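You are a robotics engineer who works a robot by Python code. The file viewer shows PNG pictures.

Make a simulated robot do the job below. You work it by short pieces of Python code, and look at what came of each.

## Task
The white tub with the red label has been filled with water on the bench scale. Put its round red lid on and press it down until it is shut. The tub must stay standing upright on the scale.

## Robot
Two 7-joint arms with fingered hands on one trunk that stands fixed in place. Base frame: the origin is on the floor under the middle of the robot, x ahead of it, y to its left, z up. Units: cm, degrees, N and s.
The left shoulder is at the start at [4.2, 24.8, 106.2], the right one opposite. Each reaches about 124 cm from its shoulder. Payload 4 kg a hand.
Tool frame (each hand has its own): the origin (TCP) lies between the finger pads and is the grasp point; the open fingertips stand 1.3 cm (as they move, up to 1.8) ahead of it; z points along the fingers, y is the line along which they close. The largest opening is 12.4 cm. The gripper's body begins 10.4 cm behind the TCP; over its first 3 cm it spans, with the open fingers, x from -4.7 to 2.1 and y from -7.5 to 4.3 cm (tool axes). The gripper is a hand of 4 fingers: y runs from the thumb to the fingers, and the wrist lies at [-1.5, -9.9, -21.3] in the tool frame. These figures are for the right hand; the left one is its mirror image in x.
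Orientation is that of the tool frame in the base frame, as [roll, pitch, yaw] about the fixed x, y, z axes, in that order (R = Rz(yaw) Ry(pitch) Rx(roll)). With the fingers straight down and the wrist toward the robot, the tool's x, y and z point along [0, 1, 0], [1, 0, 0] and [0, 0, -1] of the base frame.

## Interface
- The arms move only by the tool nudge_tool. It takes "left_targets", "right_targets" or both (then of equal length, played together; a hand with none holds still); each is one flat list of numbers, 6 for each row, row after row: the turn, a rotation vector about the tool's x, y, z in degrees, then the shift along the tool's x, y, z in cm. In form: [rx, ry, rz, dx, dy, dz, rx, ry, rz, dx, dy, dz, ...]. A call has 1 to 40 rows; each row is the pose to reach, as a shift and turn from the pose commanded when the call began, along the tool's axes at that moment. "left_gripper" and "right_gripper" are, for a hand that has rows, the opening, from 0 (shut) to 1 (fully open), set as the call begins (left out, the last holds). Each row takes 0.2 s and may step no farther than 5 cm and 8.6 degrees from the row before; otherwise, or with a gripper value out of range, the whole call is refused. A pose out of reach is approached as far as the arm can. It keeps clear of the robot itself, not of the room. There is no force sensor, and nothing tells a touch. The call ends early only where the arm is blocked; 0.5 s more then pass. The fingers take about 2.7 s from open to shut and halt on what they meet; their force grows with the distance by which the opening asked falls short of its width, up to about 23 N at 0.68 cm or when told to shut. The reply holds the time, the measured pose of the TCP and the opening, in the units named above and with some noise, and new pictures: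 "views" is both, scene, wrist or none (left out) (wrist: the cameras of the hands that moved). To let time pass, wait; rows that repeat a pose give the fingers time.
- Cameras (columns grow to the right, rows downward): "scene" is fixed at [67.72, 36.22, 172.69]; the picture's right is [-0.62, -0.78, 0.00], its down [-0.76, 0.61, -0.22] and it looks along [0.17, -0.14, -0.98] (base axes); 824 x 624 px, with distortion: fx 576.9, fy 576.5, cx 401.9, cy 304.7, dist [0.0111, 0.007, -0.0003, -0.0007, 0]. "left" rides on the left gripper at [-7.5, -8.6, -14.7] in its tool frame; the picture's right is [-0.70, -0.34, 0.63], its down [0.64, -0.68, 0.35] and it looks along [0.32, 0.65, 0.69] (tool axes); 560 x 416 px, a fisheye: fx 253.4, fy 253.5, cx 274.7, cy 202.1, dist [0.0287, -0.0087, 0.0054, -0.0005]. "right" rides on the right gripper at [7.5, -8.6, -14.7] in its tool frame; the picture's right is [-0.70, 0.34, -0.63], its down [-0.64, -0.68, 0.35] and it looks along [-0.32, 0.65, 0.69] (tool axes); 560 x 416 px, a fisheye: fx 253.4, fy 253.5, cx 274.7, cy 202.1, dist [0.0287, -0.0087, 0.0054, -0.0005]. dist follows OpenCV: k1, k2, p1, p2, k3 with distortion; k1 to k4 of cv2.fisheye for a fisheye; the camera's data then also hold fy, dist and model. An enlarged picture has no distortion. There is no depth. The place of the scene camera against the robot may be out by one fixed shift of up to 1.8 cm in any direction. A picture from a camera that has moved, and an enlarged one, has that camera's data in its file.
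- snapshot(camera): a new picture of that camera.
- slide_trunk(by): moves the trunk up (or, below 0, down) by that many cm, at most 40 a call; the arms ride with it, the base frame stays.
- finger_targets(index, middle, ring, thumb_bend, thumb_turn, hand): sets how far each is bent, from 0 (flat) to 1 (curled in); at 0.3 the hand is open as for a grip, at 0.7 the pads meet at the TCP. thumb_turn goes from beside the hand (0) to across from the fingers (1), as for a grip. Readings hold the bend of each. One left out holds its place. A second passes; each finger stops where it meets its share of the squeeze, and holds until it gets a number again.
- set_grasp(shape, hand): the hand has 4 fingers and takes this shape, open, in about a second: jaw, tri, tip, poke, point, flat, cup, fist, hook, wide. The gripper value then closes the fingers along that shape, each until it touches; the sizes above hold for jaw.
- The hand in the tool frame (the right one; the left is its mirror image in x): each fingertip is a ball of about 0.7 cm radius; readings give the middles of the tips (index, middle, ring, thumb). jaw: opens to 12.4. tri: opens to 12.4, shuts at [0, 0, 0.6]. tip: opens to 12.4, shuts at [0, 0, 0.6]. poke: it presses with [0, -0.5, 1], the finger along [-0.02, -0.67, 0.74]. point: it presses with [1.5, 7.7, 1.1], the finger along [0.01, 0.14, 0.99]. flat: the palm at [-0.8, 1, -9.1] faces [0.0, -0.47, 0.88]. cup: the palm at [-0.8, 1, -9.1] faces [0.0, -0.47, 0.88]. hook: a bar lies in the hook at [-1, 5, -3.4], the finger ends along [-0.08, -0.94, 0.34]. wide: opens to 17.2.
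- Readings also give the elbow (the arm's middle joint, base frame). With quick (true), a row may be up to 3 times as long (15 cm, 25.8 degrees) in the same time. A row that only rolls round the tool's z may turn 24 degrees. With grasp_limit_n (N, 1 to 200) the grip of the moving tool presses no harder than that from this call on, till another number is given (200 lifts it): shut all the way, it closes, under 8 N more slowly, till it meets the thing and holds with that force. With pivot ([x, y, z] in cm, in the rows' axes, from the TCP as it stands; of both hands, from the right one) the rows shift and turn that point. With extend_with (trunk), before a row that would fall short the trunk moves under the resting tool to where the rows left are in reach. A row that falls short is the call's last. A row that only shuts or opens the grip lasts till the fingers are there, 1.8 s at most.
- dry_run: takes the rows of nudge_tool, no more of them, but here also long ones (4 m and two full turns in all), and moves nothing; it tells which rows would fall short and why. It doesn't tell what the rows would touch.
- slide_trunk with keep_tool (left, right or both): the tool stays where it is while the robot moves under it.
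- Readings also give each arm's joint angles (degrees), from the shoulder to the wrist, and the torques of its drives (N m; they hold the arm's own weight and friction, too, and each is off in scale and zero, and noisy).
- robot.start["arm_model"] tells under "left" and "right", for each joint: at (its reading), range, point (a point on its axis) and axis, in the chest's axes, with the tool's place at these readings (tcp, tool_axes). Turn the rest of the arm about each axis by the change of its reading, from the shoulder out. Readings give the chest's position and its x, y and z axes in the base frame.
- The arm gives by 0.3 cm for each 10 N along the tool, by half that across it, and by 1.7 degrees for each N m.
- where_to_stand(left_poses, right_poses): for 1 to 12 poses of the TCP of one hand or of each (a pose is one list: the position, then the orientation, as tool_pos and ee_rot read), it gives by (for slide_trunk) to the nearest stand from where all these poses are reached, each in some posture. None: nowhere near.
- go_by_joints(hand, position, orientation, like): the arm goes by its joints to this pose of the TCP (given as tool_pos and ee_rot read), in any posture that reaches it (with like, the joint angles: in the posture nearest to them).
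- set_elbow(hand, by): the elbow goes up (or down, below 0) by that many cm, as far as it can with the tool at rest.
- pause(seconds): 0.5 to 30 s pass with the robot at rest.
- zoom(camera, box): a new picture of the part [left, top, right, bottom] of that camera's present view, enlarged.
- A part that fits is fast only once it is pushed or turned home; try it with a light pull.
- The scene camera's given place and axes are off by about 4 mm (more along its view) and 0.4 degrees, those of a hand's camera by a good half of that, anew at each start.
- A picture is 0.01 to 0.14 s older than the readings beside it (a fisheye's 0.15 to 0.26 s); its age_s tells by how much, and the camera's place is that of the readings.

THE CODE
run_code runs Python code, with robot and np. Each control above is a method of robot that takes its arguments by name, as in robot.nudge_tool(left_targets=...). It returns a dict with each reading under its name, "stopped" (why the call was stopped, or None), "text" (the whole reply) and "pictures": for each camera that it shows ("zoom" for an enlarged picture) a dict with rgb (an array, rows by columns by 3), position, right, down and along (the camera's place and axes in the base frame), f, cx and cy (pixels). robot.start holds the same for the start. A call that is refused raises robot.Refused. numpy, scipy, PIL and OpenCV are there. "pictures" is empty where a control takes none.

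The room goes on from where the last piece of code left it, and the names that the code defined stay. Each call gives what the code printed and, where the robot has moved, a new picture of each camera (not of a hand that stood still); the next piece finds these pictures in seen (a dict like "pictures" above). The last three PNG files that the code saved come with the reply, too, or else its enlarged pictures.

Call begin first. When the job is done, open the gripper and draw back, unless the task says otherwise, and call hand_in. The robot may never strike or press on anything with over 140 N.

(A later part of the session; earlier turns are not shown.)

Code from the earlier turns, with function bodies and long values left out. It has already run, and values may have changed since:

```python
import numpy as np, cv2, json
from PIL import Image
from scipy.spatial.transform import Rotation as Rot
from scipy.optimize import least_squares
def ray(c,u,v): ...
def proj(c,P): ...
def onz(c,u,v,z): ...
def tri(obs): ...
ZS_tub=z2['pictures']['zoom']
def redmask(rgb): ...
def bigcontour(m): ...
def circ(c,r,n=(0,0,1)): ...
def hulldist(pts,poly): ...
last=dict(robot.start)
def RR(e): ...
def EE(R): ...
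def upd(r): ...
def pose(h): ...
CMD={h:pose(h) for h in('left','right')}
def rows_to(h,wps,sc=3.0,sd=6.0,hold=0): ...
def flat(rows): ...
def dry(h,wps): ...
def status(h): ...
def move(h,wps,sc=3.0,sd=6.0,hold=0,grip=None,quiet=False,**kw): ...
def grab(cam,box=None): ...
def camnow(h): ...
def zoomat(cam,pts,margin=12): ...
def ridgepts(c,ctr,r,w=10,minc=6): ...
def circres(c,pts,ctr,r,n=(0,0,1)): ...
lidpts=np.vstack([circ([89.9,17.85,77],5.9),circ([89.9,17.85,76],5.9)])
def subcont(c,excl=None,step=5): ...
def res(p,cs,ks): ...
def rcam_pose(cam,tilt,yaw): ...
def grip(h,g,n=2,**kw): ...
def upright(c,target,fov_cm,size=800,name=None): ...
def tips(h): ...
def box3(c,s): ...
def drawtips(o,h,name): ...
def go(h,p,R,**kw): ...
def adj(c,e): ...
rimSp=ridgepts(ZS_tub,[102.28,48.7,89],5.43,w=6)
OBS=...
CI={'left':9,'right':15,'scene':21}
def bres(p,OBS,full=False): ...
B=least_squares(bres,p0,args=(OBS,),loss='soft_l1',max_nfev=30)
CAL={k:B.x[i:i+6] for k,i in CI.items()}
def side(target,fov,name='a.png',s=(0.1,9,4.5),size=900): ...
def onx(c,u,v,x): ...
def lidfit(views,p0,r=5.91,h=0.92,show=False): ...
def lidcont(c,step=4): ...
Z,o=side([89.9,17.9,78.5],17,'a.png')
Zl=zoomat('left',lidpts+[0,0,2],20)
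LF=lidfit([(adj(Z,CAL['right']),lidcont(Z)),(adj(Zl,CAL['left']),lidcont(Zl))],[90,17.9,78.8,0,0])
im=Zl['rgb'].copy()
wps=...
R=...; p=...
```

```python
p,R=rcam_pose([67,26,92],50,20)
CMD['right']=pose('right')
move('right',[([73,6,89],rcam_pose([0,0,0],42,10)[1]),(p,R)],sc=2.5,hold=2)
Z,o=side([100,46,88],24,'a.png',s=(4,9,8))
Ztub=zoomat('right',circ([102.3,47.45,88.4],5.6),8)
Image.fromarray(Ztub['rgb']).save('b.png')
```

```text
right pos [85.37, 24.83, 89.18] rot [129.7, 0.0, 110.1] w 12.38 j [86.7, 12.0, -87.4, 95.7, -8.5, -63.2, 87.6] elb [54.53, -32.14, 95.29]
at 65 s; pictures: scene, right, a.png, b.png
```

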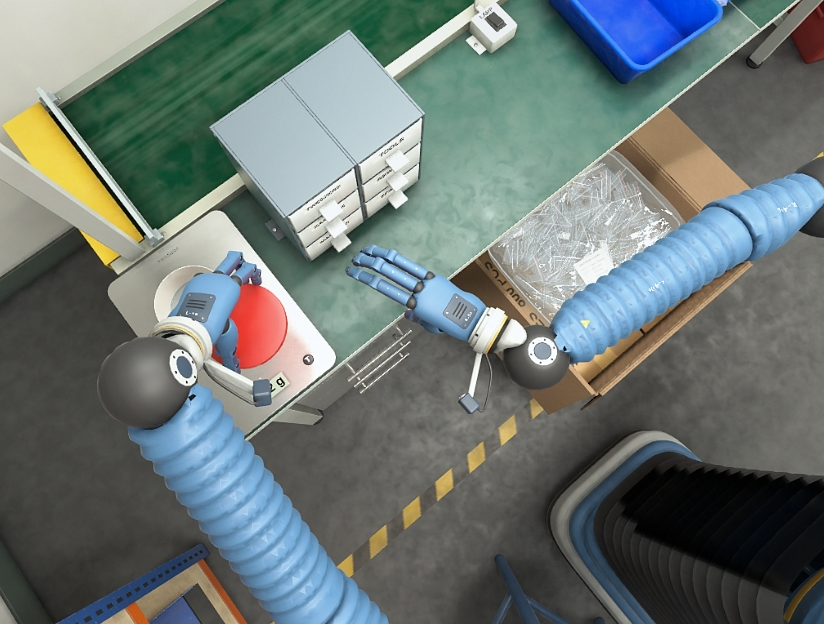

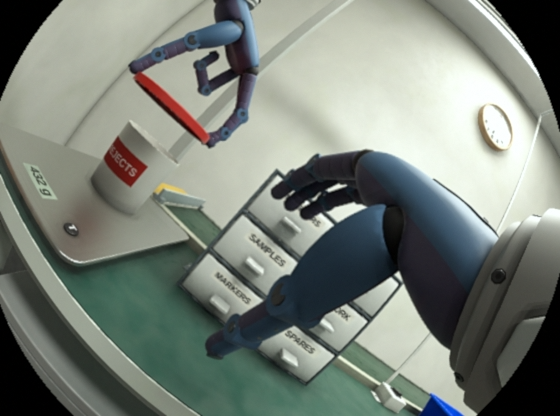

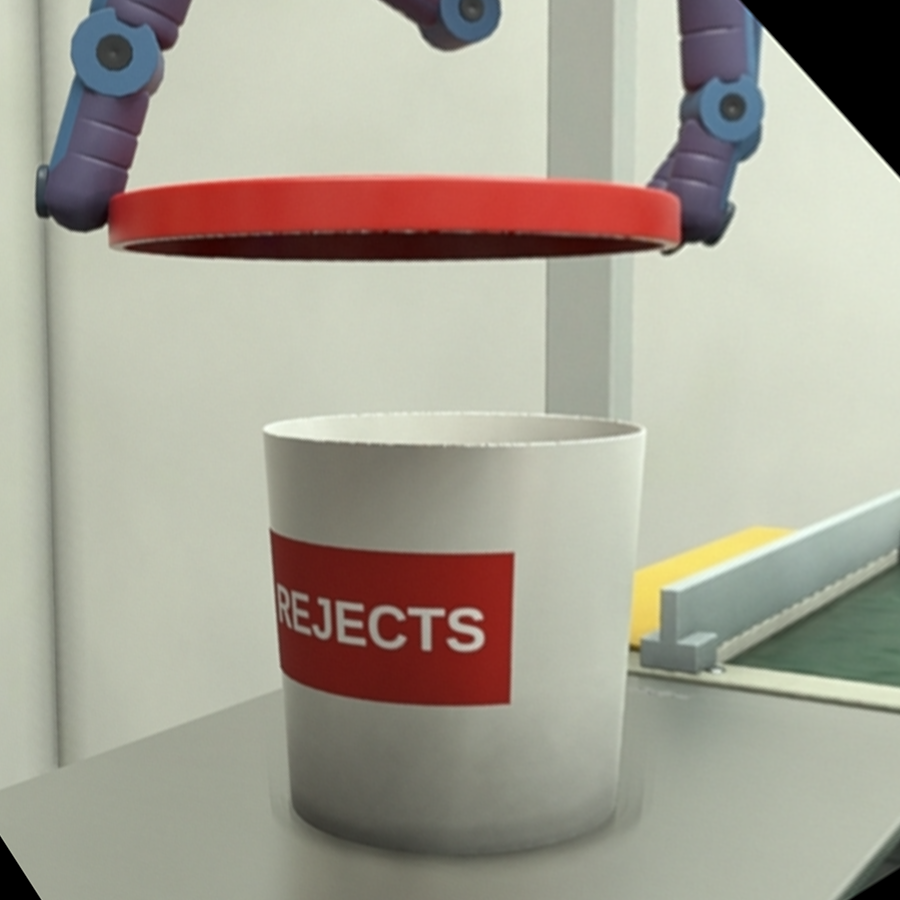

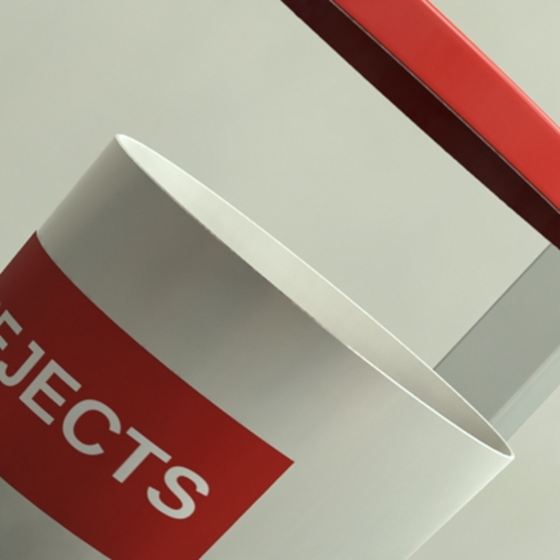

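```python
c=adj(Ztub,CAL['right'])
manR=np.array([[118,134],[512,456],[200,187],[300,262],[400,346],[470,410],[180,204],[300,305],[400,385],[470,436]],float)
print(circres(c,manR,B.x[5:8],B.x[8]))
f=least_squares(lambda p:circres(c,manR,[B.x[5],p[0],p[1]],p[2]),B.x[6:9]);print(f.x,f.fun)
rimR=ridgepts(c,[B.x[5],f.x[0],f.x[1]],f.x[2],w=4,minc=4);print(len(rimR))
OBS2=OBS+[('tub','right',Ztub,rimR)]
B2=least_squares(bres,np.r_[B.x,np.zeros(6)],args=(OBS2,),loss='soft_l1',max_nfev=30)
print('lid',B2.x[:5],'tub',B2.x[5:9]);print(B2.x[9:27].reshape(3,6));print([round(float(np.median(abs(x)))*1.5,2) for x in bres(B2.x,OBS2,True)])
print(np.sqrt(np.diag(np.linalg.inv(B2.jac.T@B2.jac)))[:9]);print(B2.x[27:].reshape(-1,6))
```

```text
[ 0.2   9.69 -9.38 -7.92 -8.37 -8.34  5.32  4.2   5.82  7.45]
[47.24 88.38  5.35] [ 0.99  0.98 -2.6  -1.9  -2.82 -3.14 -1.89 -3.43 -1.8  -0.2 ]
90
lid [89.91 17.83 76.79  5.89  0.91] tub [102.31  47.34  88.44   5.35]
[[-0.12 -0.1   0.16 -0.11  0.31  0.17]
 [ 0.05 -0.   -0.3  -0.27 -0.22  0.17]
 [ 0.86 -0.63  1.45 -0.08 -0.05  0.49]]
[0.46, 0.35, 0.39, 0.32, 0.36, 0.26, 0.38, 0.4, 0.19, 0.24, 0.56, 0.26, 0.17]
[0.1  0.1  0.13 0.02 0.02 0.13 0.12 0.12 0.02]
[[-0.01 -0.   -0.04  0.01 -0.03 -0.  ]
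 [ 0.02  0.06  0.16 -0.03  0.03 -0.  ]
 [ 0.    0.01  0.01 -0.06  0.02  0.02]
 [-0.05 -0.13 -0.05  0.06 -0.02 -0.01]
 [-0.    0.01 -0.01 -0.02 -0.02 -0.01]
 [ 0.03  0.    0.01 -0.    0.16  0.03]
 [-0.01  0.01  0.   -0.07 -0.05 -0.01]
 [ 0.    0.   -0.   -0.    0.    0.  ]
 [-0.07 -0.04  0.07  0.06 -0.08  0.  ]
 [ 0.05  0.01 -0.02 -0.04  0.15 -0.01]
 [ 0.01  0.01 -0.    0.    0.01  0.02]
 [ 0.    0.    0.   -0.    0.   -0.  ]
 [-0.01 -0.02 -0.01  0.09 -0.02  0.02]]
at 65 s; pictures: none, as the robot has not moved
```

```python
CAL={k:B2.x[i:i+6] for k,i in CI.items()};TUB=B2.x[5:8].copy();RT=B2.x[8];RL=5.9
def lidcont2(c,step=4,thr=45):
    a=c['rgb'].astype(float)
    m=((a[...,0]>1.4*a[...,1])&(a[...,0]>1.5*a[...,2])&(a[...,0]>thr)).astype(np.uint8)
    m=cv2.morphologyEx(m,cv2.MORPH_CLOSE,np.ones((5,5),np.uint8))
    m=cv2.morphologyEx(m,cv2.MORPH_OPEN,np.ones((5,5),np.uint8))
    k=bigcontour(m);h=cv2.convexHull(k.astype(np.float32))[:,0,:].astype(float)
    k=k[(k.min(1)>2)&(k[:,0]<m.shape[1]-3)&(k[:,1]<m.shape[0]-3)]
    return k[hulldist(k,h)>-1.2][::step]
LT=np.array([-0.17,-0.04,0.49]);LN=np.array([-0.028,0,-1.])
def measure_lid(save=True):
    global LT,LN,Zr,Zl,LF
    p,R=pose('left');c0=p+R@LT;n0=R@LN
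    pts=np.vstack([circ(c0,RL,n0),circ(c0-n0*1.0,RL,n0)])
    Zr=zoomat('right',pts,8);Zl=zoomat('left',pts,16)
    cr,cl=adj(Zr,CAL['right']),adj(Zl,CAL['left'])
    kr,kl=lidcont2(Zr,thr=30),lidcont(Zl)
    LF=lidfit([(cr,kr),(cl,kl)],[*c0,n0[0]/n0[2],n0[1]/n0[2]],r=RL,h=0.91)
    n=np.array([LF[3],LF[4],1]);n/=np.linalg.norm(n)
    LT=R.T@(LF[:3]-p);LN=R.T@n;print('in tool',LT,np.degrees(LN[:2]))
    if save:
        ims=[]
        for c,k in((cr,kr),(cl,kl)):
            im=c['rgb'].copy()
            for q in k: cv2.circle(im,tuple(int(round(x)) for x in q),1,(0,255,0),-1)
            for q in proj(c,np.vstack([circ(LF[:3],RL,n)[::2],circ(LF[:3]-n*.91,RL,n)[::2]])): cv2.circle(im,tuple(int(round(x)) for x in q),1,(0,0,255),-1)
            for q in proj(c,circ(TUB,RT)[::2]): cv2.circle(im,tuple(int(round(x)) for x in q),1,(255,0,255),-1)
            ims.append(im)
        Image.fromarray(np.hstack(ims)).save('m.png')
def pose_for_lid(ctr,yaw):
    R=RR([180,0,yaw]);n=R@LN;n/=np.linalg.norm(n)
    ax=np.cross(n,[0,0,1]);R=Rot.from_rotvec(ax).as_matrix()@R
    return np.array(ctr)-R@LT,R
measure_lid(False)
p,R=pose_for_lid(TUB+[0,0,0.91+1.5],45);print(p,EE(R))
CMD['left']=pose('left')
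move('left',[(p+[0,0,2.5],R),(p,R)],sc=1.2,sd=3,hold=2)
measure_lid()
Z,o=side(TUB+[0,0,1],16,'a.png',s=(4,6,4))
```

```text
lid ctr [92.79 43.04 94.01] tilt x,y deg [0.75 0.85] med 0.33616624911427717
in tool [-0.11  0.01  0.47] [ 1.13 -0.27]
[102.38  47.41  91.32] [-179.73   -1.13   45.  ]
left pos [102.43, 47.43, 91.27] rot [-179.8, -0.8, 45.1] w 10.93 j [86.3, 29.2, -31.1, 40.1, 66.4, -85.0, -46.5] elb [50.08, 48.69, 99.05]
lid ctr [102.31  47.48  90.62] tilt x,y deg [-0.02  0.34] med 0.3951537706172119
in tool [-0.06 -0.12  0.65] [ 1.03 -0.45]
at 68 s; pictures: scene, left, m.png, a.png
```

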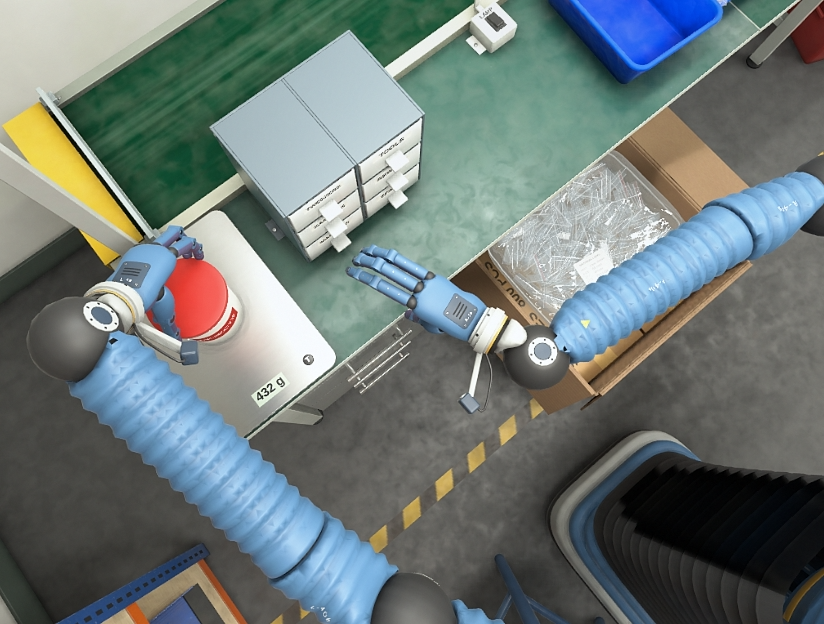

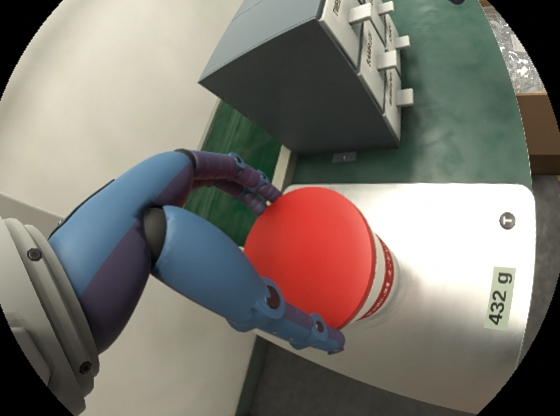

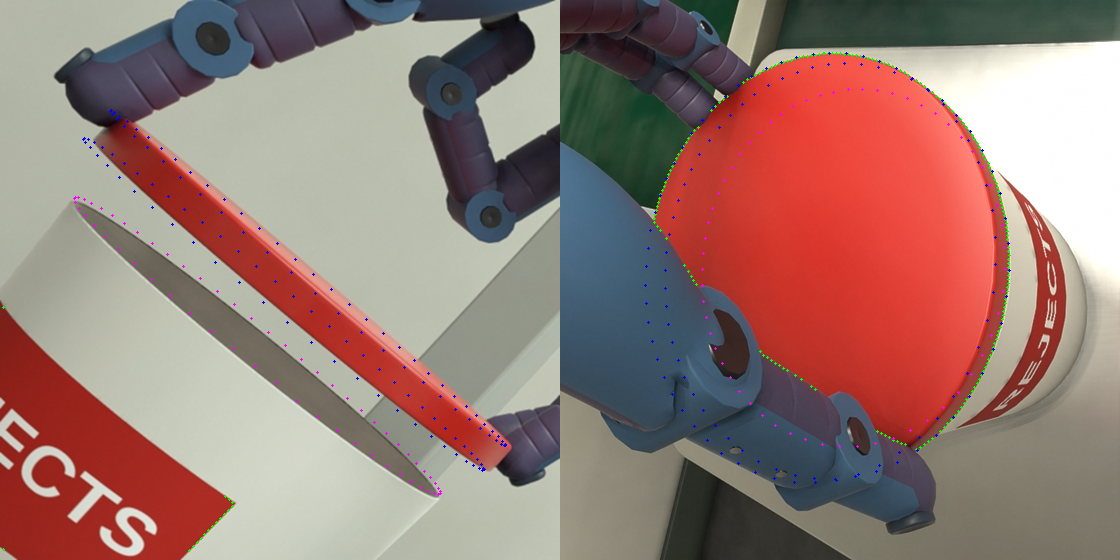

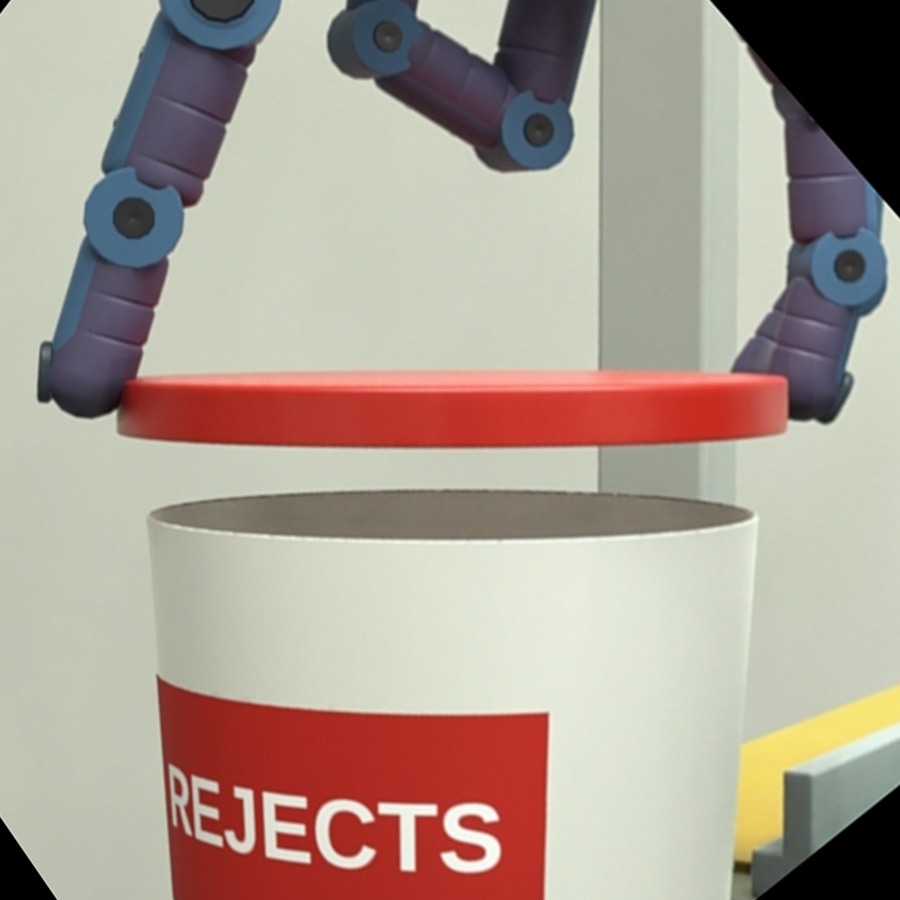

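```python
def lidcont3(c,ctr,n,thr=45,step=4,pad=14):
    a=c['rgb'].astype(float)
    m=((a[...,0]>1.35*a[...,1])&(a[...,0]>1.4*a[...,2])&(a[...,0]>thr)).astype(np.uint8)
    P=proj(c,np.vstack([circ(ctr,RL,n),circ(ctr-np.array(n)*.91,RL,n)]))
    roi=np.zeros_like(m);cv2.fillConvexPoly(roi,cv2.convexHull(P.astype(np.int32)),1);roi=cv2.dilate(roi,np.ones((2*pad+1,2*pad+1),np.uint8))
    m=cv2.morphologyEx(m*roi,cv2.MORPH_OPEN,np.ones((5,5),np.uint8))
    k=bigcontour(m)
    k=k[(k.min(1)>2)&(k[:,0]<m.shape[1]-3)&(k[:,1]<m.shape[0]-3)]
    return k[abs(hulldist(k,P))<pad-3][::step]
def measure_lid(save=True,scene=True):
    global LT,LN,Zr,Zl,Zs,LF,VIEWS
    p,R=pose('left');c0=p+R@LT;n0=R@LN
    pts=np.vstack([circ(c0,RL,n0),circ(c0-n0*1.0,RL,n0)])
    Zr=zoomat('right',pts,8);Zl=zoomat('left',pts,16);Zs=grab('scene',[130,240,270,360])
    cr,cl,cs=adj(Zr,CAL['right']),adj(Zl,CAL['left']),adj(Zs,CAL['scene'])
    kr,kl,ks=lidcont3(cr,c0,n0,30),lidcont3(cl,c0,n0,95),lidcont3(cs,c0,n0,95)
    VIEWS=[(cr,kr),(cl,kl),(cs,ks)]
    x0=[*c0,n0[0]/n0[2],n0[1]/n0[2]]
    print('R+S',end=' ');lidfit([VIEWS[0],VIEWS[2]],x0,r=RL,h=0.91)
    print('R+L',end=' ');lidfit(VIEWS[:2],x0,r=RL,h=0.91)
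    print('all',end=' ');LF=lidfit(VIEWS,x0,r=RL,h=0.91)
    n=np.array([LF[3],LF[4],1]);n/=np.linalg.norm(n)
    LT=R.T@(LF[:3]-p);LN=R.T@n;print('in tool',LT,np.degrees(LN[:2]),'to tub',LF[:3]-TUB)
    ims=[]
    for c,k in VIEWS:
        im=c['rgb'].copy()
        for q in k: cv2.circle(im,tuple(int(round(x)) for x in q),1,(0,255,0),-1)
        for q in proj(c,np.vstack([circ(LF[:3],RL,n)[::2],circ(LF[:3]-n*.91,RL,n)[::2]])): cv2.circle(im,tuple(int(round(x)) for x in q),1,(0,0,255),-1)
        for q in proj(c,circ(TUB,RT)[::2]): cv2.circle(im,tuple(int(round(x)) for x in q),1,(255,0,255),-1)
        ims.append(im[:560,:600])
    Image.fromarray(np.hstack(ims)).save('m.png')
LT=np.array([-0.1,-0.02,0.49])
measure_lid()
f=least_squares(lambda p:circres(adj(ZS_tub,CAL['scene']),rimSp,[p[0],p[1],TUB[2]],p[2]),[*TUB[:2],RT],loss='soft_l1');print('tub in scene',f.x)
cr=VIEWS[0][0];rp=ridgepts(cr,TUB,RT,w=6,minc=4);f=least_squares(lambda p:circres(cr,rp,p[:3],RT),TUB,loss='soft_l1');print('tub in right',f.x,len(rp),np.median(abs(f.fun)))
```

```text
R+S lid ctr [102.35  47.37  90.7 ] tilt x,y deg [0.17 0.39] med 0.3310086684161795
R+L lid ctr [102.28  47.49  90.7 ] tilt x,y deg [0.28 0.29] med 0.3822875353401817
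all lid ctr [102.33  47.4   90.7 ] tilt x,y deg [0.27 0.31] med 1.0121439732236996
in tool [-0.1  -0.05  0.57] [ 1.21 -0.23] to tub [0.02 0.06 2.26]
tub in scene [102.31  47.34   5.35]
tub in right [102.14  47.18  88.34] 49 0.14369919519901853
at 68 s; pictures: m.png
```

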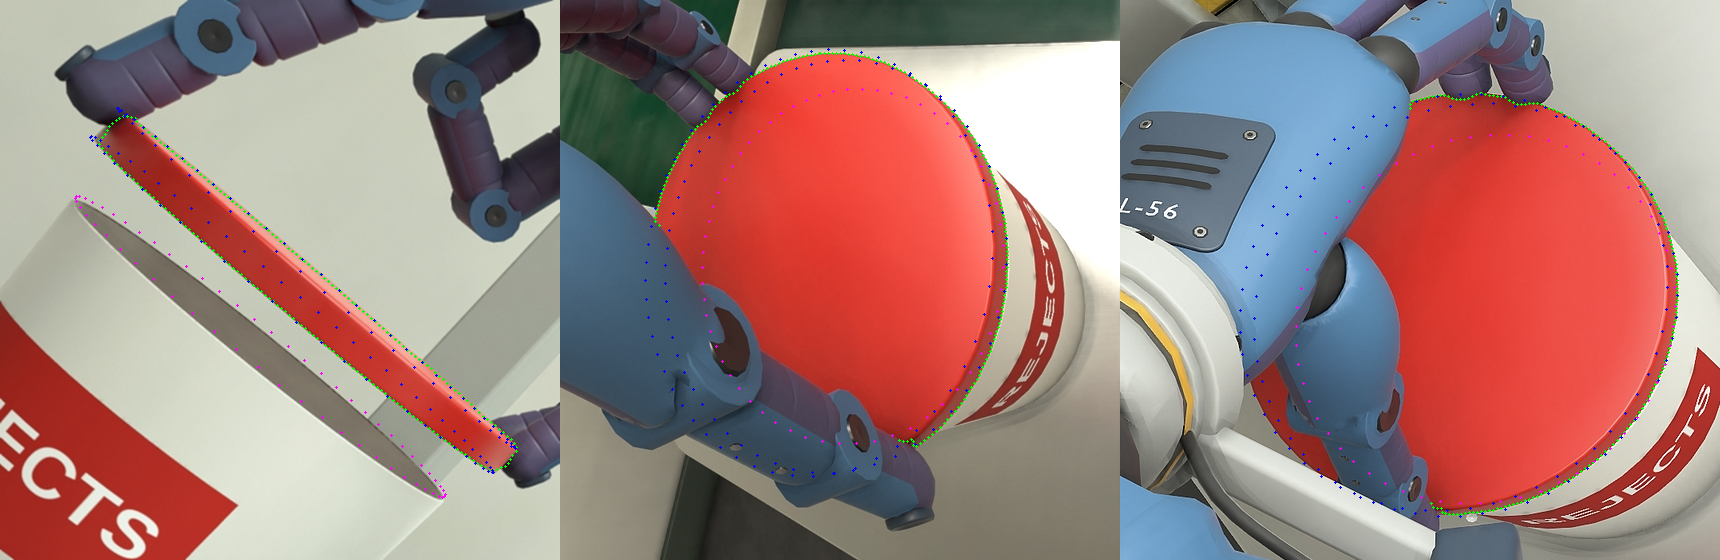

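```python
def disp():
    c=grab('scene')['rgb'][360:420,238:302]
    return np.array(Image.fromarray(c).resize((256,240),Image.BICUBIC).rotate(-38,Image.BICUBIC))[70:170]
def rel(h,d,**kw):
    p,R=CMD[h];return move(h,[(p+np.array(d,float),R)],**kw)
def sideimg(size=700,fov=15,dz=0.5):
    Z=zoomat('right',box3(TUB+[0,0,dz],(4,5.5,3)),3);o=upright(adj(Z,CAL['right']),TUB+[0,0,dz],fov,size)
    return o['rgb'][size//4:size*3//4]
def stack(items,name):
    rows=[]
    for s_,d in items:
        s_=s_.copy();s_[-100:,:256]=d;rows.append(s_)
    Image.fromarray(np.vstack(rows)).save(name)
it=[]
for dz in(-1.2,-0.35):
    rel('left',[-0.02,-0.03,dz] if dz<-1 else [0,0,dz],sc=0.3,hold=2);it.append((sideimg(900),disp()))
stack(it,'a.png')
measure_lid()
```

```text
left pos [102.5, 47.48, 90.13] rot [-179.8, -0.8, 45.1] w 10.86 j [85.4, 29.3, -30.9, 40.4, 66.4, -84.4, -46.7] elb [50.13, 48.97, 98.48]
left pos [102.39, 47.36, 89.79] rot [-179.8, -0.8, 45.1] w 10.87 j [85.1, 29.3, -30.9, 40.5, 66.4, -84.2, -46.7] elb [50.0, 48.78, 98.51]
R+S lid ctr [102.34  47.39  89.15] tilt x,y deg [-2.46 -1.33] med 0.7389773844126777
R+L lid ctr [102.46  47.26  89.16] tilt x,y deg [-2.51 -1.28] med 0.9304638521177849
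all lid ctr [102.29  47.37  89.26] tilt x,y deg [-2.12 -0.11] med 1.2941472121013726
in tool [-0.07 -0.08  0.53] [-0.78 -1.62] to tub [-0.02  0.04  0.82]
at 70 s; pictures: scene, left, a.png, m.png
```

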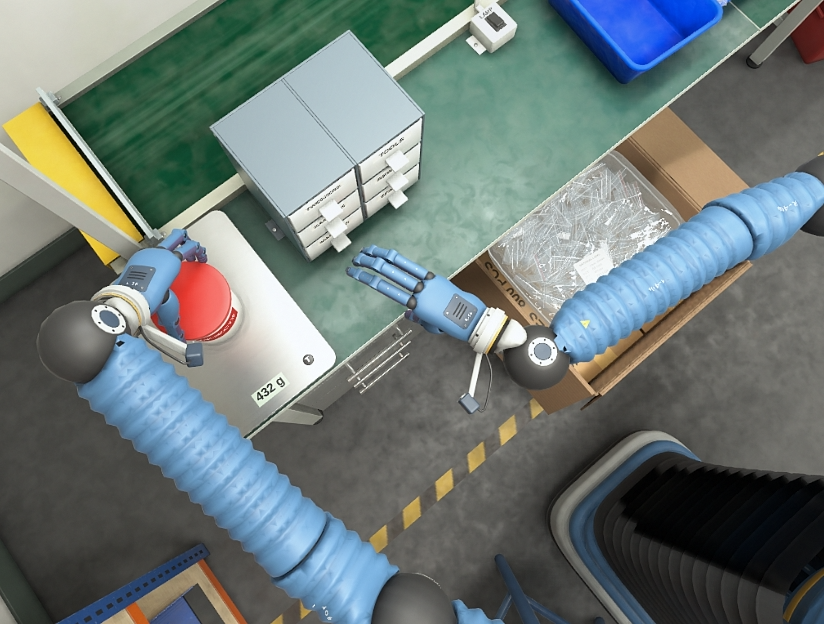

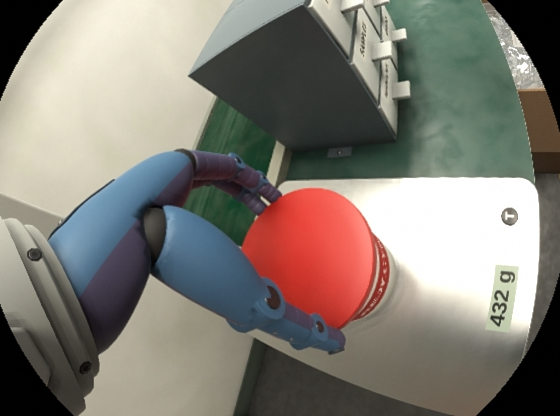

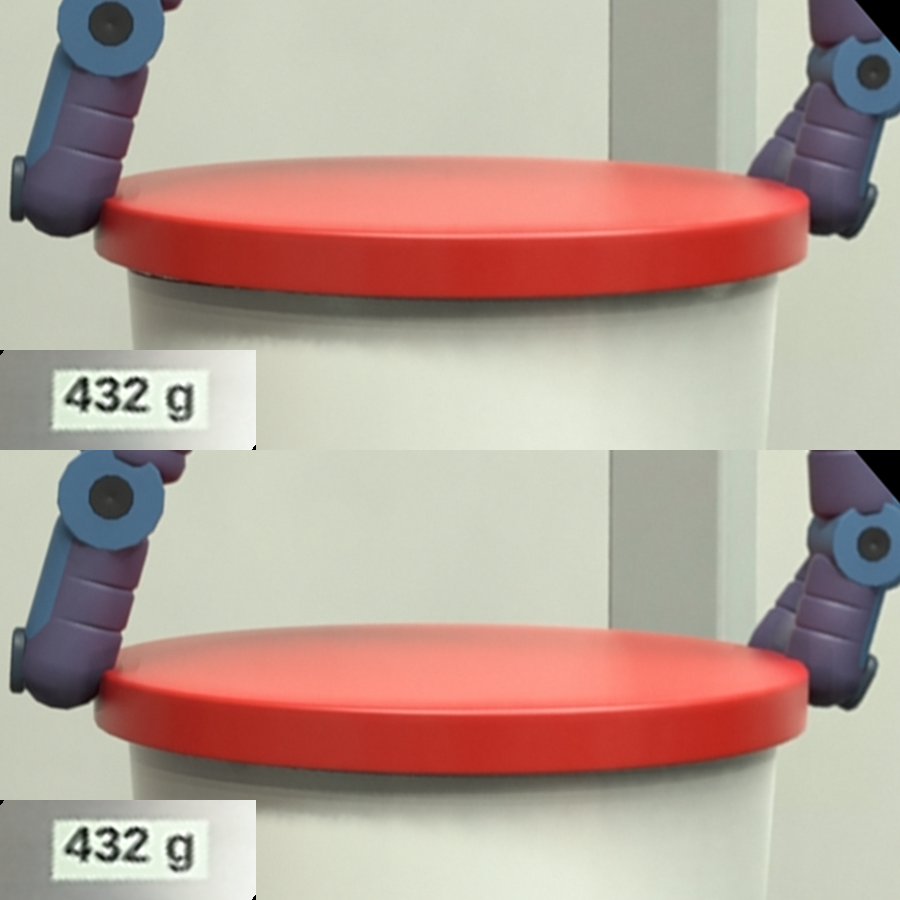

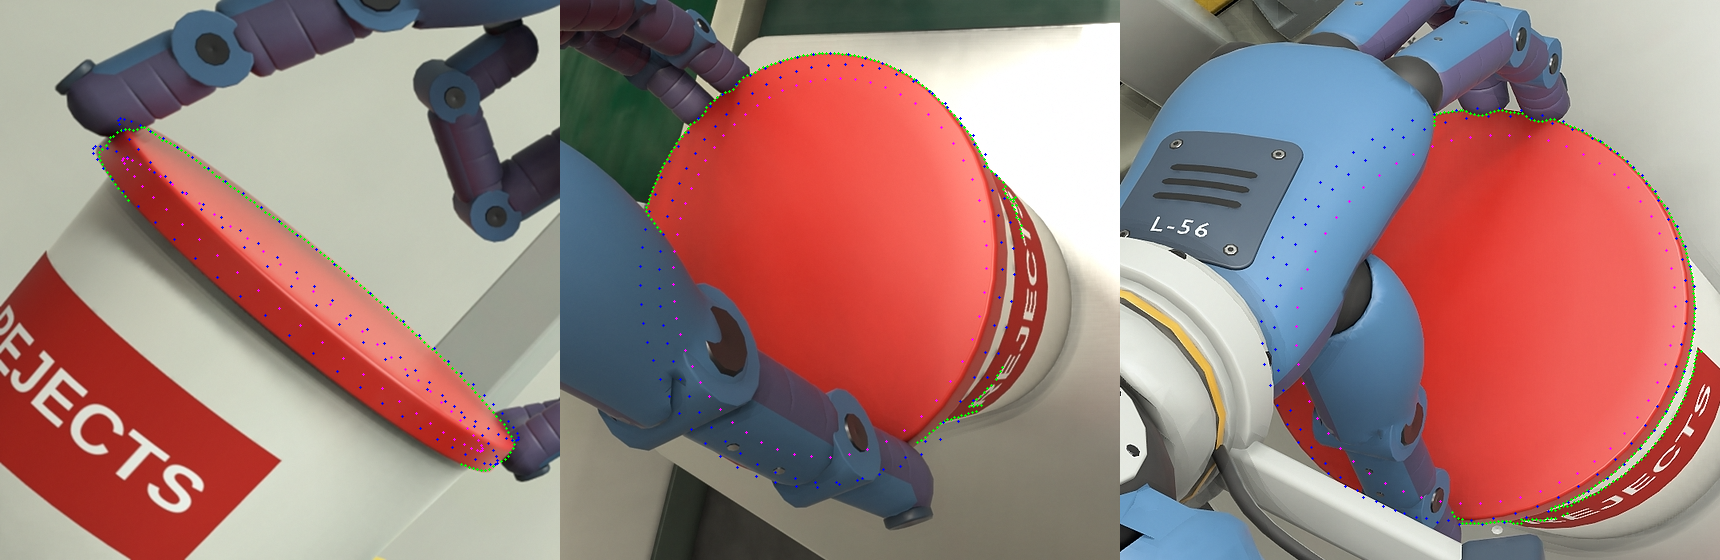

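```python
print(last['left_bend'],last['left_fingertips'])
p,R=CMD['left'];n=np.array([np.radians(-2.5),np.radians(-1.3),1]);n/=np.linalg.norm(n)
dR=Rot.from_rotvec(np.cross(n,[0,0,1])).as_matrix();ctr=p+R@LT
R2=dR@R;p2=ctr-R2@LT
move('left',[(p2,R2)],sd=0.7,hold=3)
print(last['left_bend'],last['left_fingertips'])
stack([(sideimg(900),disp())],'a.png')
def lidcont3(c,ctr,n,thr=45,step=4,pad=14):
    a=c['rgb'].astype(float)
    m=((a[...,0]>1.35*a[...,1])&(a[...,0]>1.4*a[...,2])&(a[...,0]>thr)).astype(np.uint8)
    m=cv2.morphologyEx(m,cv2.MORPH_OPEN,np.ones((5,5),np.uint8))
    N,lab=cv2.connectedComponents(m,connectivity=4)
    P=proj(c,np.vstack([circ(ctr,RL,n),circ(ctr-np.array(n)*.91,RL,n)]))
    roi=np.zeros_like(m);cv2.fillConvexPoly(roi,cv2.convexHull(P.astype(np.int32)),1)
    cnt=np.bincount(lab[roi>0],minlength=N);cnt[0]=0
    k=bigcontour((lab==np.argmax(cnt)).astype(np.uint8))
    k=k[(k.min(1)>2)&(k[:,0]<m.shape[1]-3)&(k[:,1]<m.shape[0]-3)]
    return k[abs(hulldist(k,P))<pad][::step]
measure_lid()
```

```text
[0.34, 0.35, 1.0, 0.19, 0.98] [[-0.75, 6.18, 0.43], [0.91, 6.28, 0.39], [2.41, -0.68, -7.96], [-0.02, -6.48, 0.27]]
left pos [102.41, 47.38, 89.77] rot [-179.2, 1.6, 45.1] w 11.09 j [87.0, 28.1, -31.0, 36.1, 66.6, -85.6, -47.7] elb [50.65, 47.67, 99.56]
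[0.35, 0.35, 1.0, 0.32, 0.98] [[-0.76, 6.09, 0.49], [0.79, 6.09, 0.55], [2.41, -0.68, -7.96], [-0.08, -6.25, 0.41]]
R+S lid ctr [102.33  47.38  88.99] tilt x,y deg [-0.25  0.4 ] med 0.8048911920385029
R+L lid ctr [102.46  47.3   88.99] tilt x,y deg [-0.36  0.47] med 0.7203547449980054
all lid ctr [102.34  47.37  88.99] tilt x,y deg [-0.37  0.56] med 1.2181346613118684
in tool [-0.04 -0.03  0.78] [-1.46 -1.46] to tub [0.03 0.03 0.55]
at 72 s; pictures: scene, a.png, m.png
```

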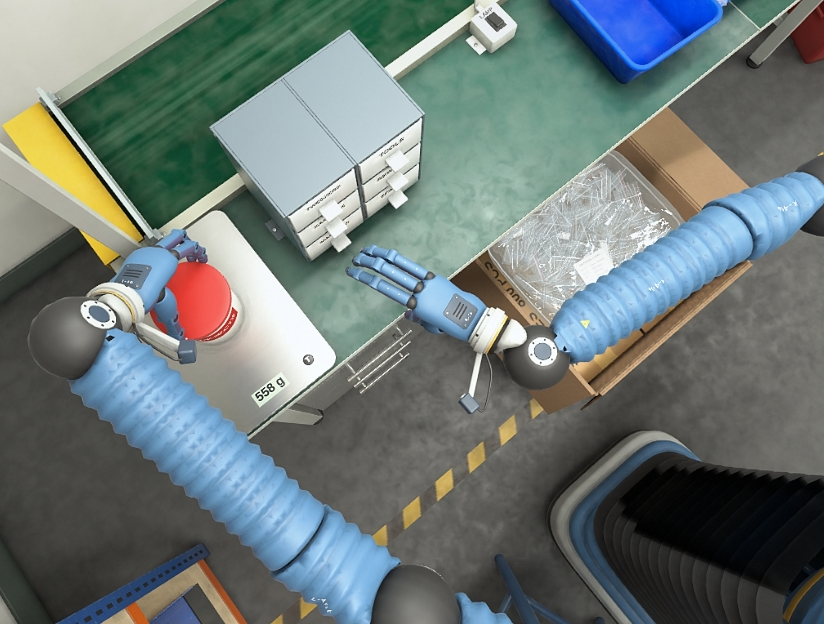

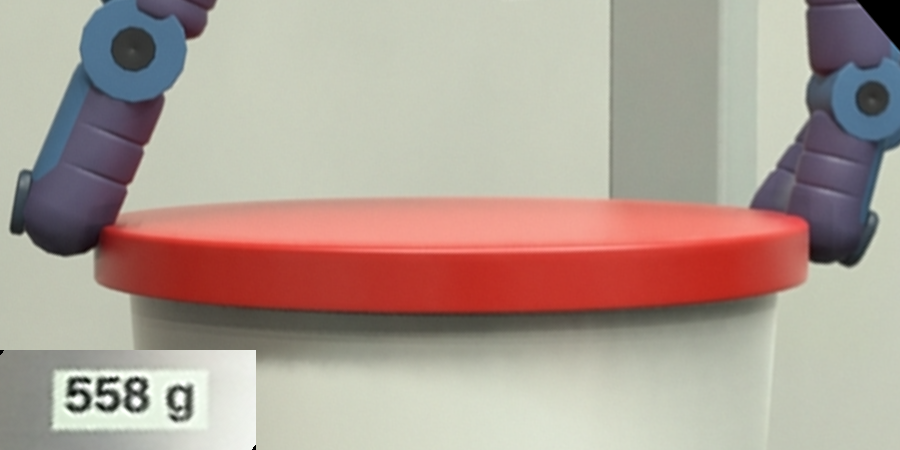

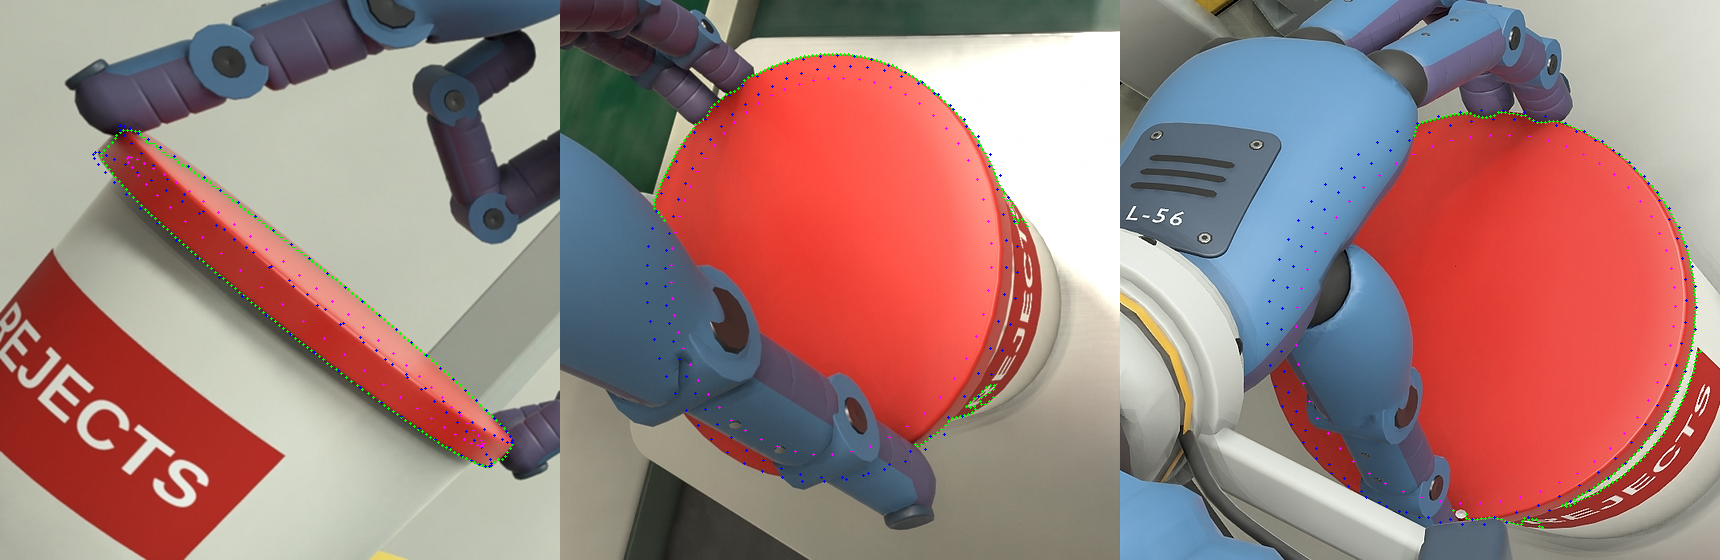

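```python
grip('left',1.0,6)
it=[(sideimg(900),disp())]
stack(it,'a.png')
```

```text
1.0 None 12.42 [0.3, 0.3, 0.95, 0.3, 0.98] [[-0.72, 6.92, 0.48], [0.92, 6.95, 0.43], [2.34, -1.09, -6.73], [-0.01, -6.99, 0.17]]
at 75 s; pictures: scene, left, a.png
```

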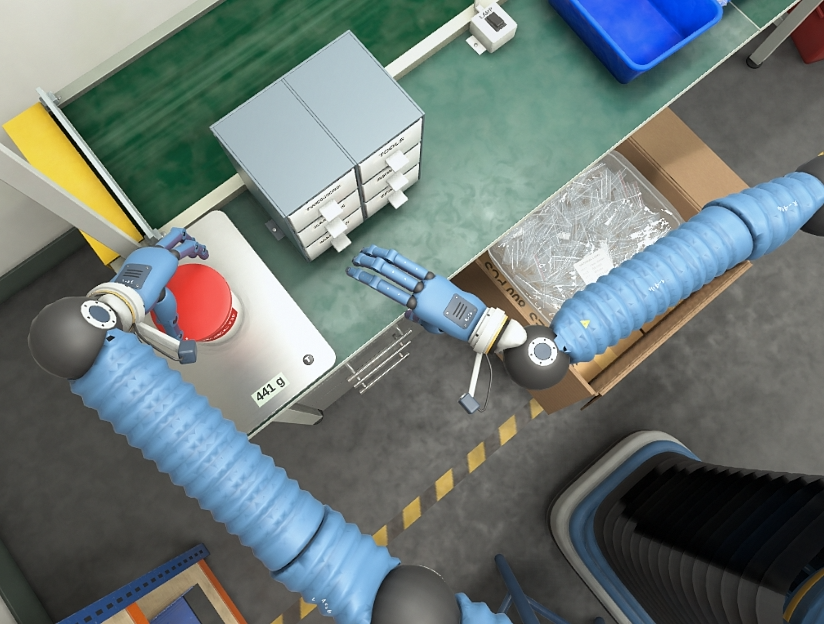

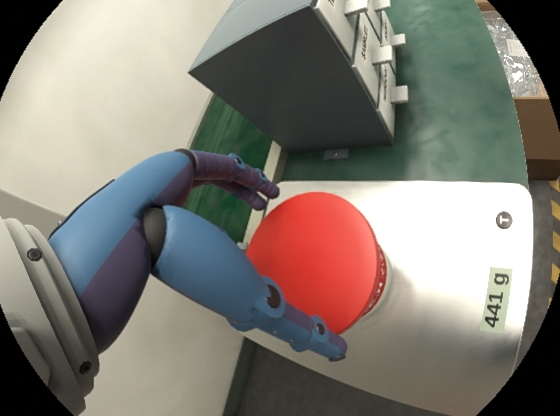

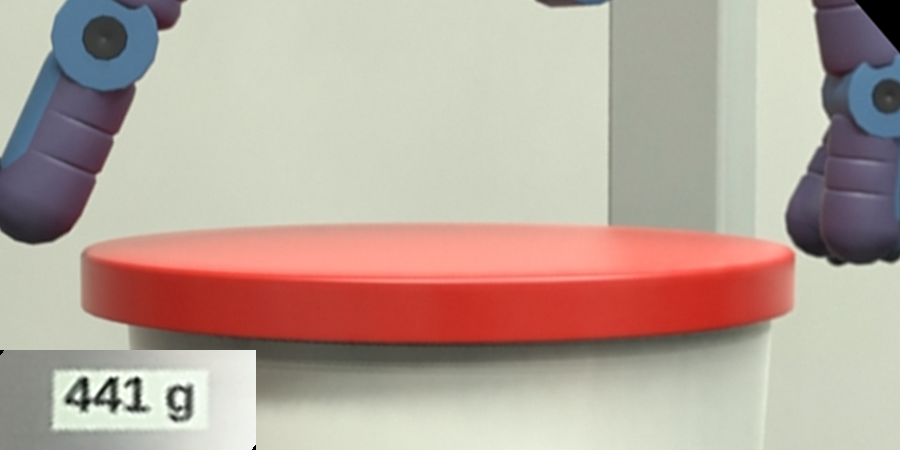

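```python
p,R=pose('left');CMD['left']=(p,R)
move('left',[(p+[0,0,2],R),(p+[-2,0,9],RR([180,0,50]))],sc=1.0,hold=2)
def measure_free(z=None,left=True):
    global LF,VIEWS,Zr,Zs,Zl
    c0=TUB+[0,0,0.2];n0=np.array([0,0,1.])
    pts=np.vstack([circ(c0,RL,n0),circ(c0-n0*1.0,RL,n0)])
    Zr=zoomat('right',pts,8);Zs=grab('scene',[130,240,270,360]);Zl=zoomat('left',pts,16)
    cr,cl,cs=adj(Zr,CAL['right']),adj(Zl,CAL['left']),adj(Zs,CAL['scene'])
    kr,kl,ks=lidcont3(cr,c0,n0,30,pad=22),lidcont3(cl,c0,n0,95,pad=22),lidcont3(cs,c0,n0,95,pad=22)
    VIEWS=[(cr,kr),(cl,kl),(cs,ks)];x0=[*c0,0,0]
    print('R+S',end=' ');LF=lidfit([VIEWS[0],VIEWS[2]],x0,r=RL,h=0.91)
    print('R+L',end=' ');lidfit(VIEWS[:2],x0,r=RL,h=0.91)
    n=np.array([LF[3],LF[4],1]);ims=[]
    for c,k in VIEWS:
        im=c['rgb'].copy()
        for q in k: cv2.circle(im,tuple(int(round(x)) for x in q),1,(0,255,0),-1)
        for q in proj(c,np.vstack([circ(LF[:3],RL,n)[::2],circ(LF[:3]-n*.91,RL,n)[::2]])): cv2.circle(im,tuple(int(round(x)) for x in q),1,(0,0,255),-1)
        ims.append(im[:560,:640])
    Image.fromarray(np.hstack(ims)).save('m.png')
measure_free();print(TUB)
stack([(sideimg(900),disp())],'a.png')
```

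```text
left pos [100.38, 47.43, 98.77] rot [179.9, 0.1, 50.0] w 12.42 j [88.4, 31.4, -31.3, 46.3, 66.0, -88.5, -36.8] elb [49.33, 50.31, 101.01]
R+S lid ctr [102.26  47.55  88.49] tilt x,y deg [0.   0.01] med 0.4681196540895254
R+L lid ctr [102.29  47.66  88.48] tilt x,y deg [ 0.02 -0.02] med 0.45077654701263853
[102.31  47.34  88.44]
at 78 s; pictures: scene, left, m.png, a.png
```

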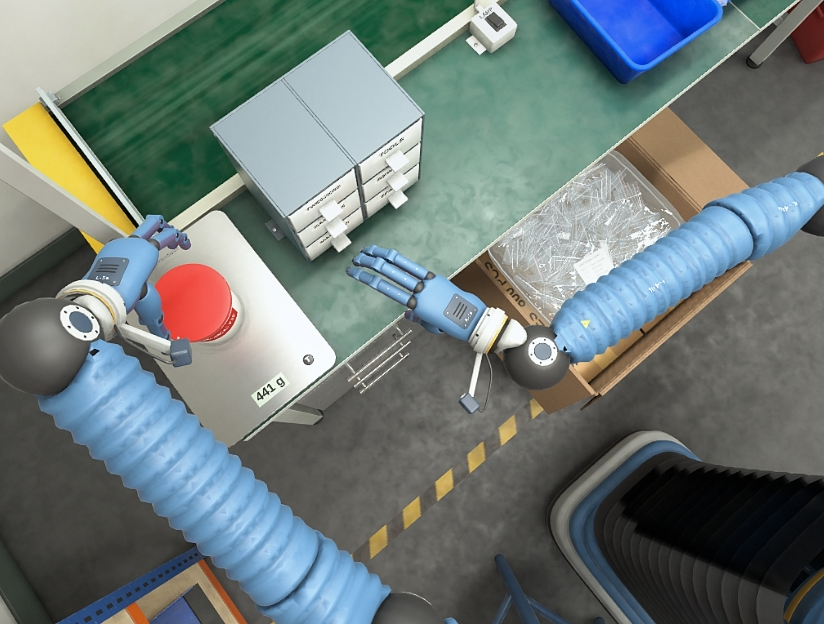

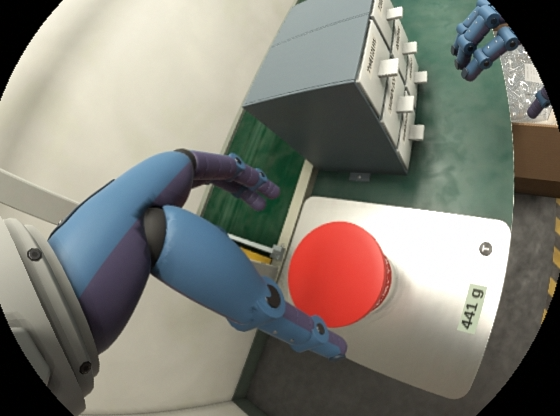

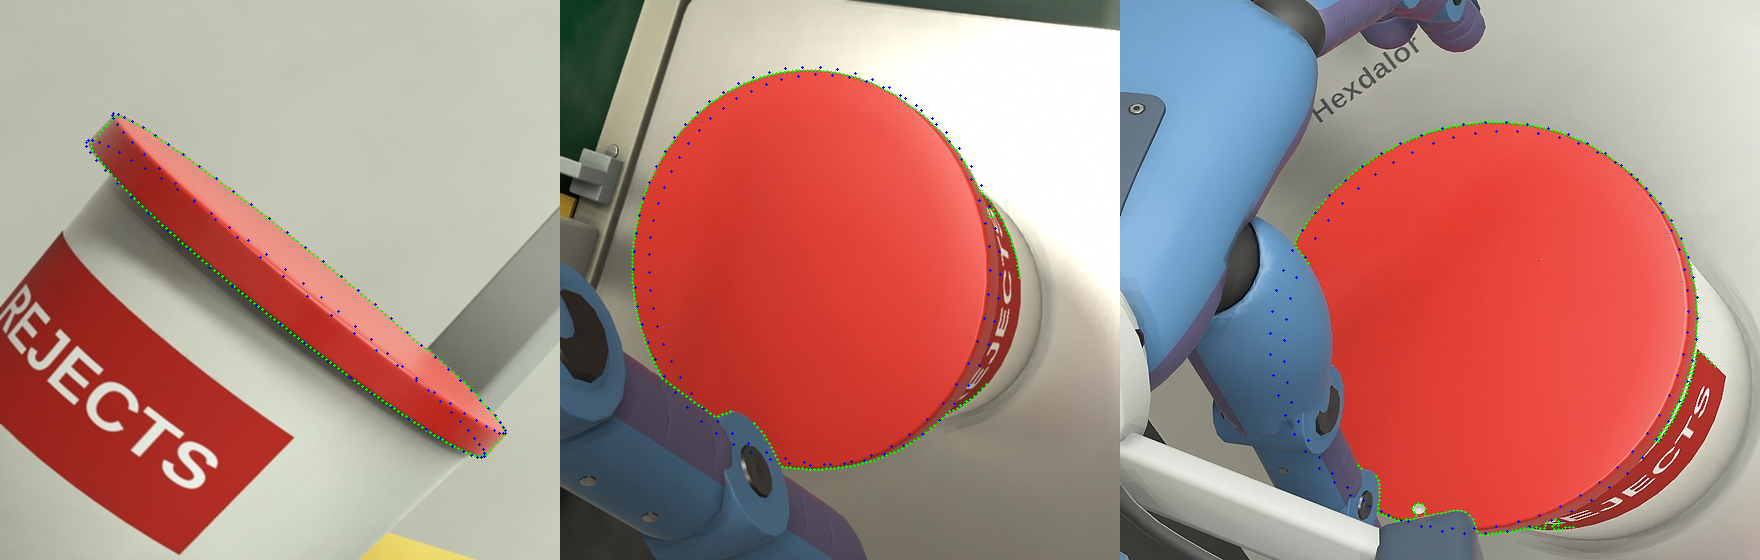

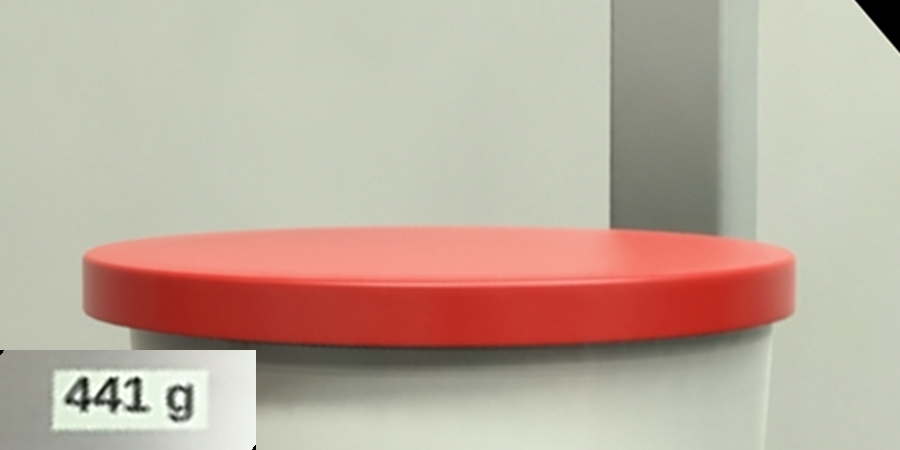

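```python
r=upd(robot.set_grasp(shape='fist',hand='left'));print(r['left_bend'],r['left_fingertips'],r['left_gripper_width'])
go('left',[101,48.5,91],RR([180,0,50]),sc=1.5,hold=2)
Z=zoomat('right',box3(TUB+[0,0,6],(3,6,7)),3);o=upright(adj(Z,CAL['right']),TUB+[0,0,6],18,900,'a.png')
p,R=pose('left');Zl=zoomat('left',p+box3([0,1,-3],[4,5,3])@R.T,5);Image.fromarray(Zl['rgb']).save('b.png')
```

```text
[0.96, 0.97, 0.97, 0.4, 0.82] [[-0.35, -0.97, -6.29], [0.97, -1.33, -6.27], [2.35, -1.42, -7.09], [-2.62, 3.62, -2.22]] 0.01
left pos [101.02, 48.24, 91.04] rot [179.8, 0.1, 50.0] w 0.01 j [83.0, 31.8, -30.2, 46.4, 65.9, -84.4, -39.5] elb [48.64, 50.63, 97.04]
at 81 s; pictures: scene, left, a.png, b.png
```

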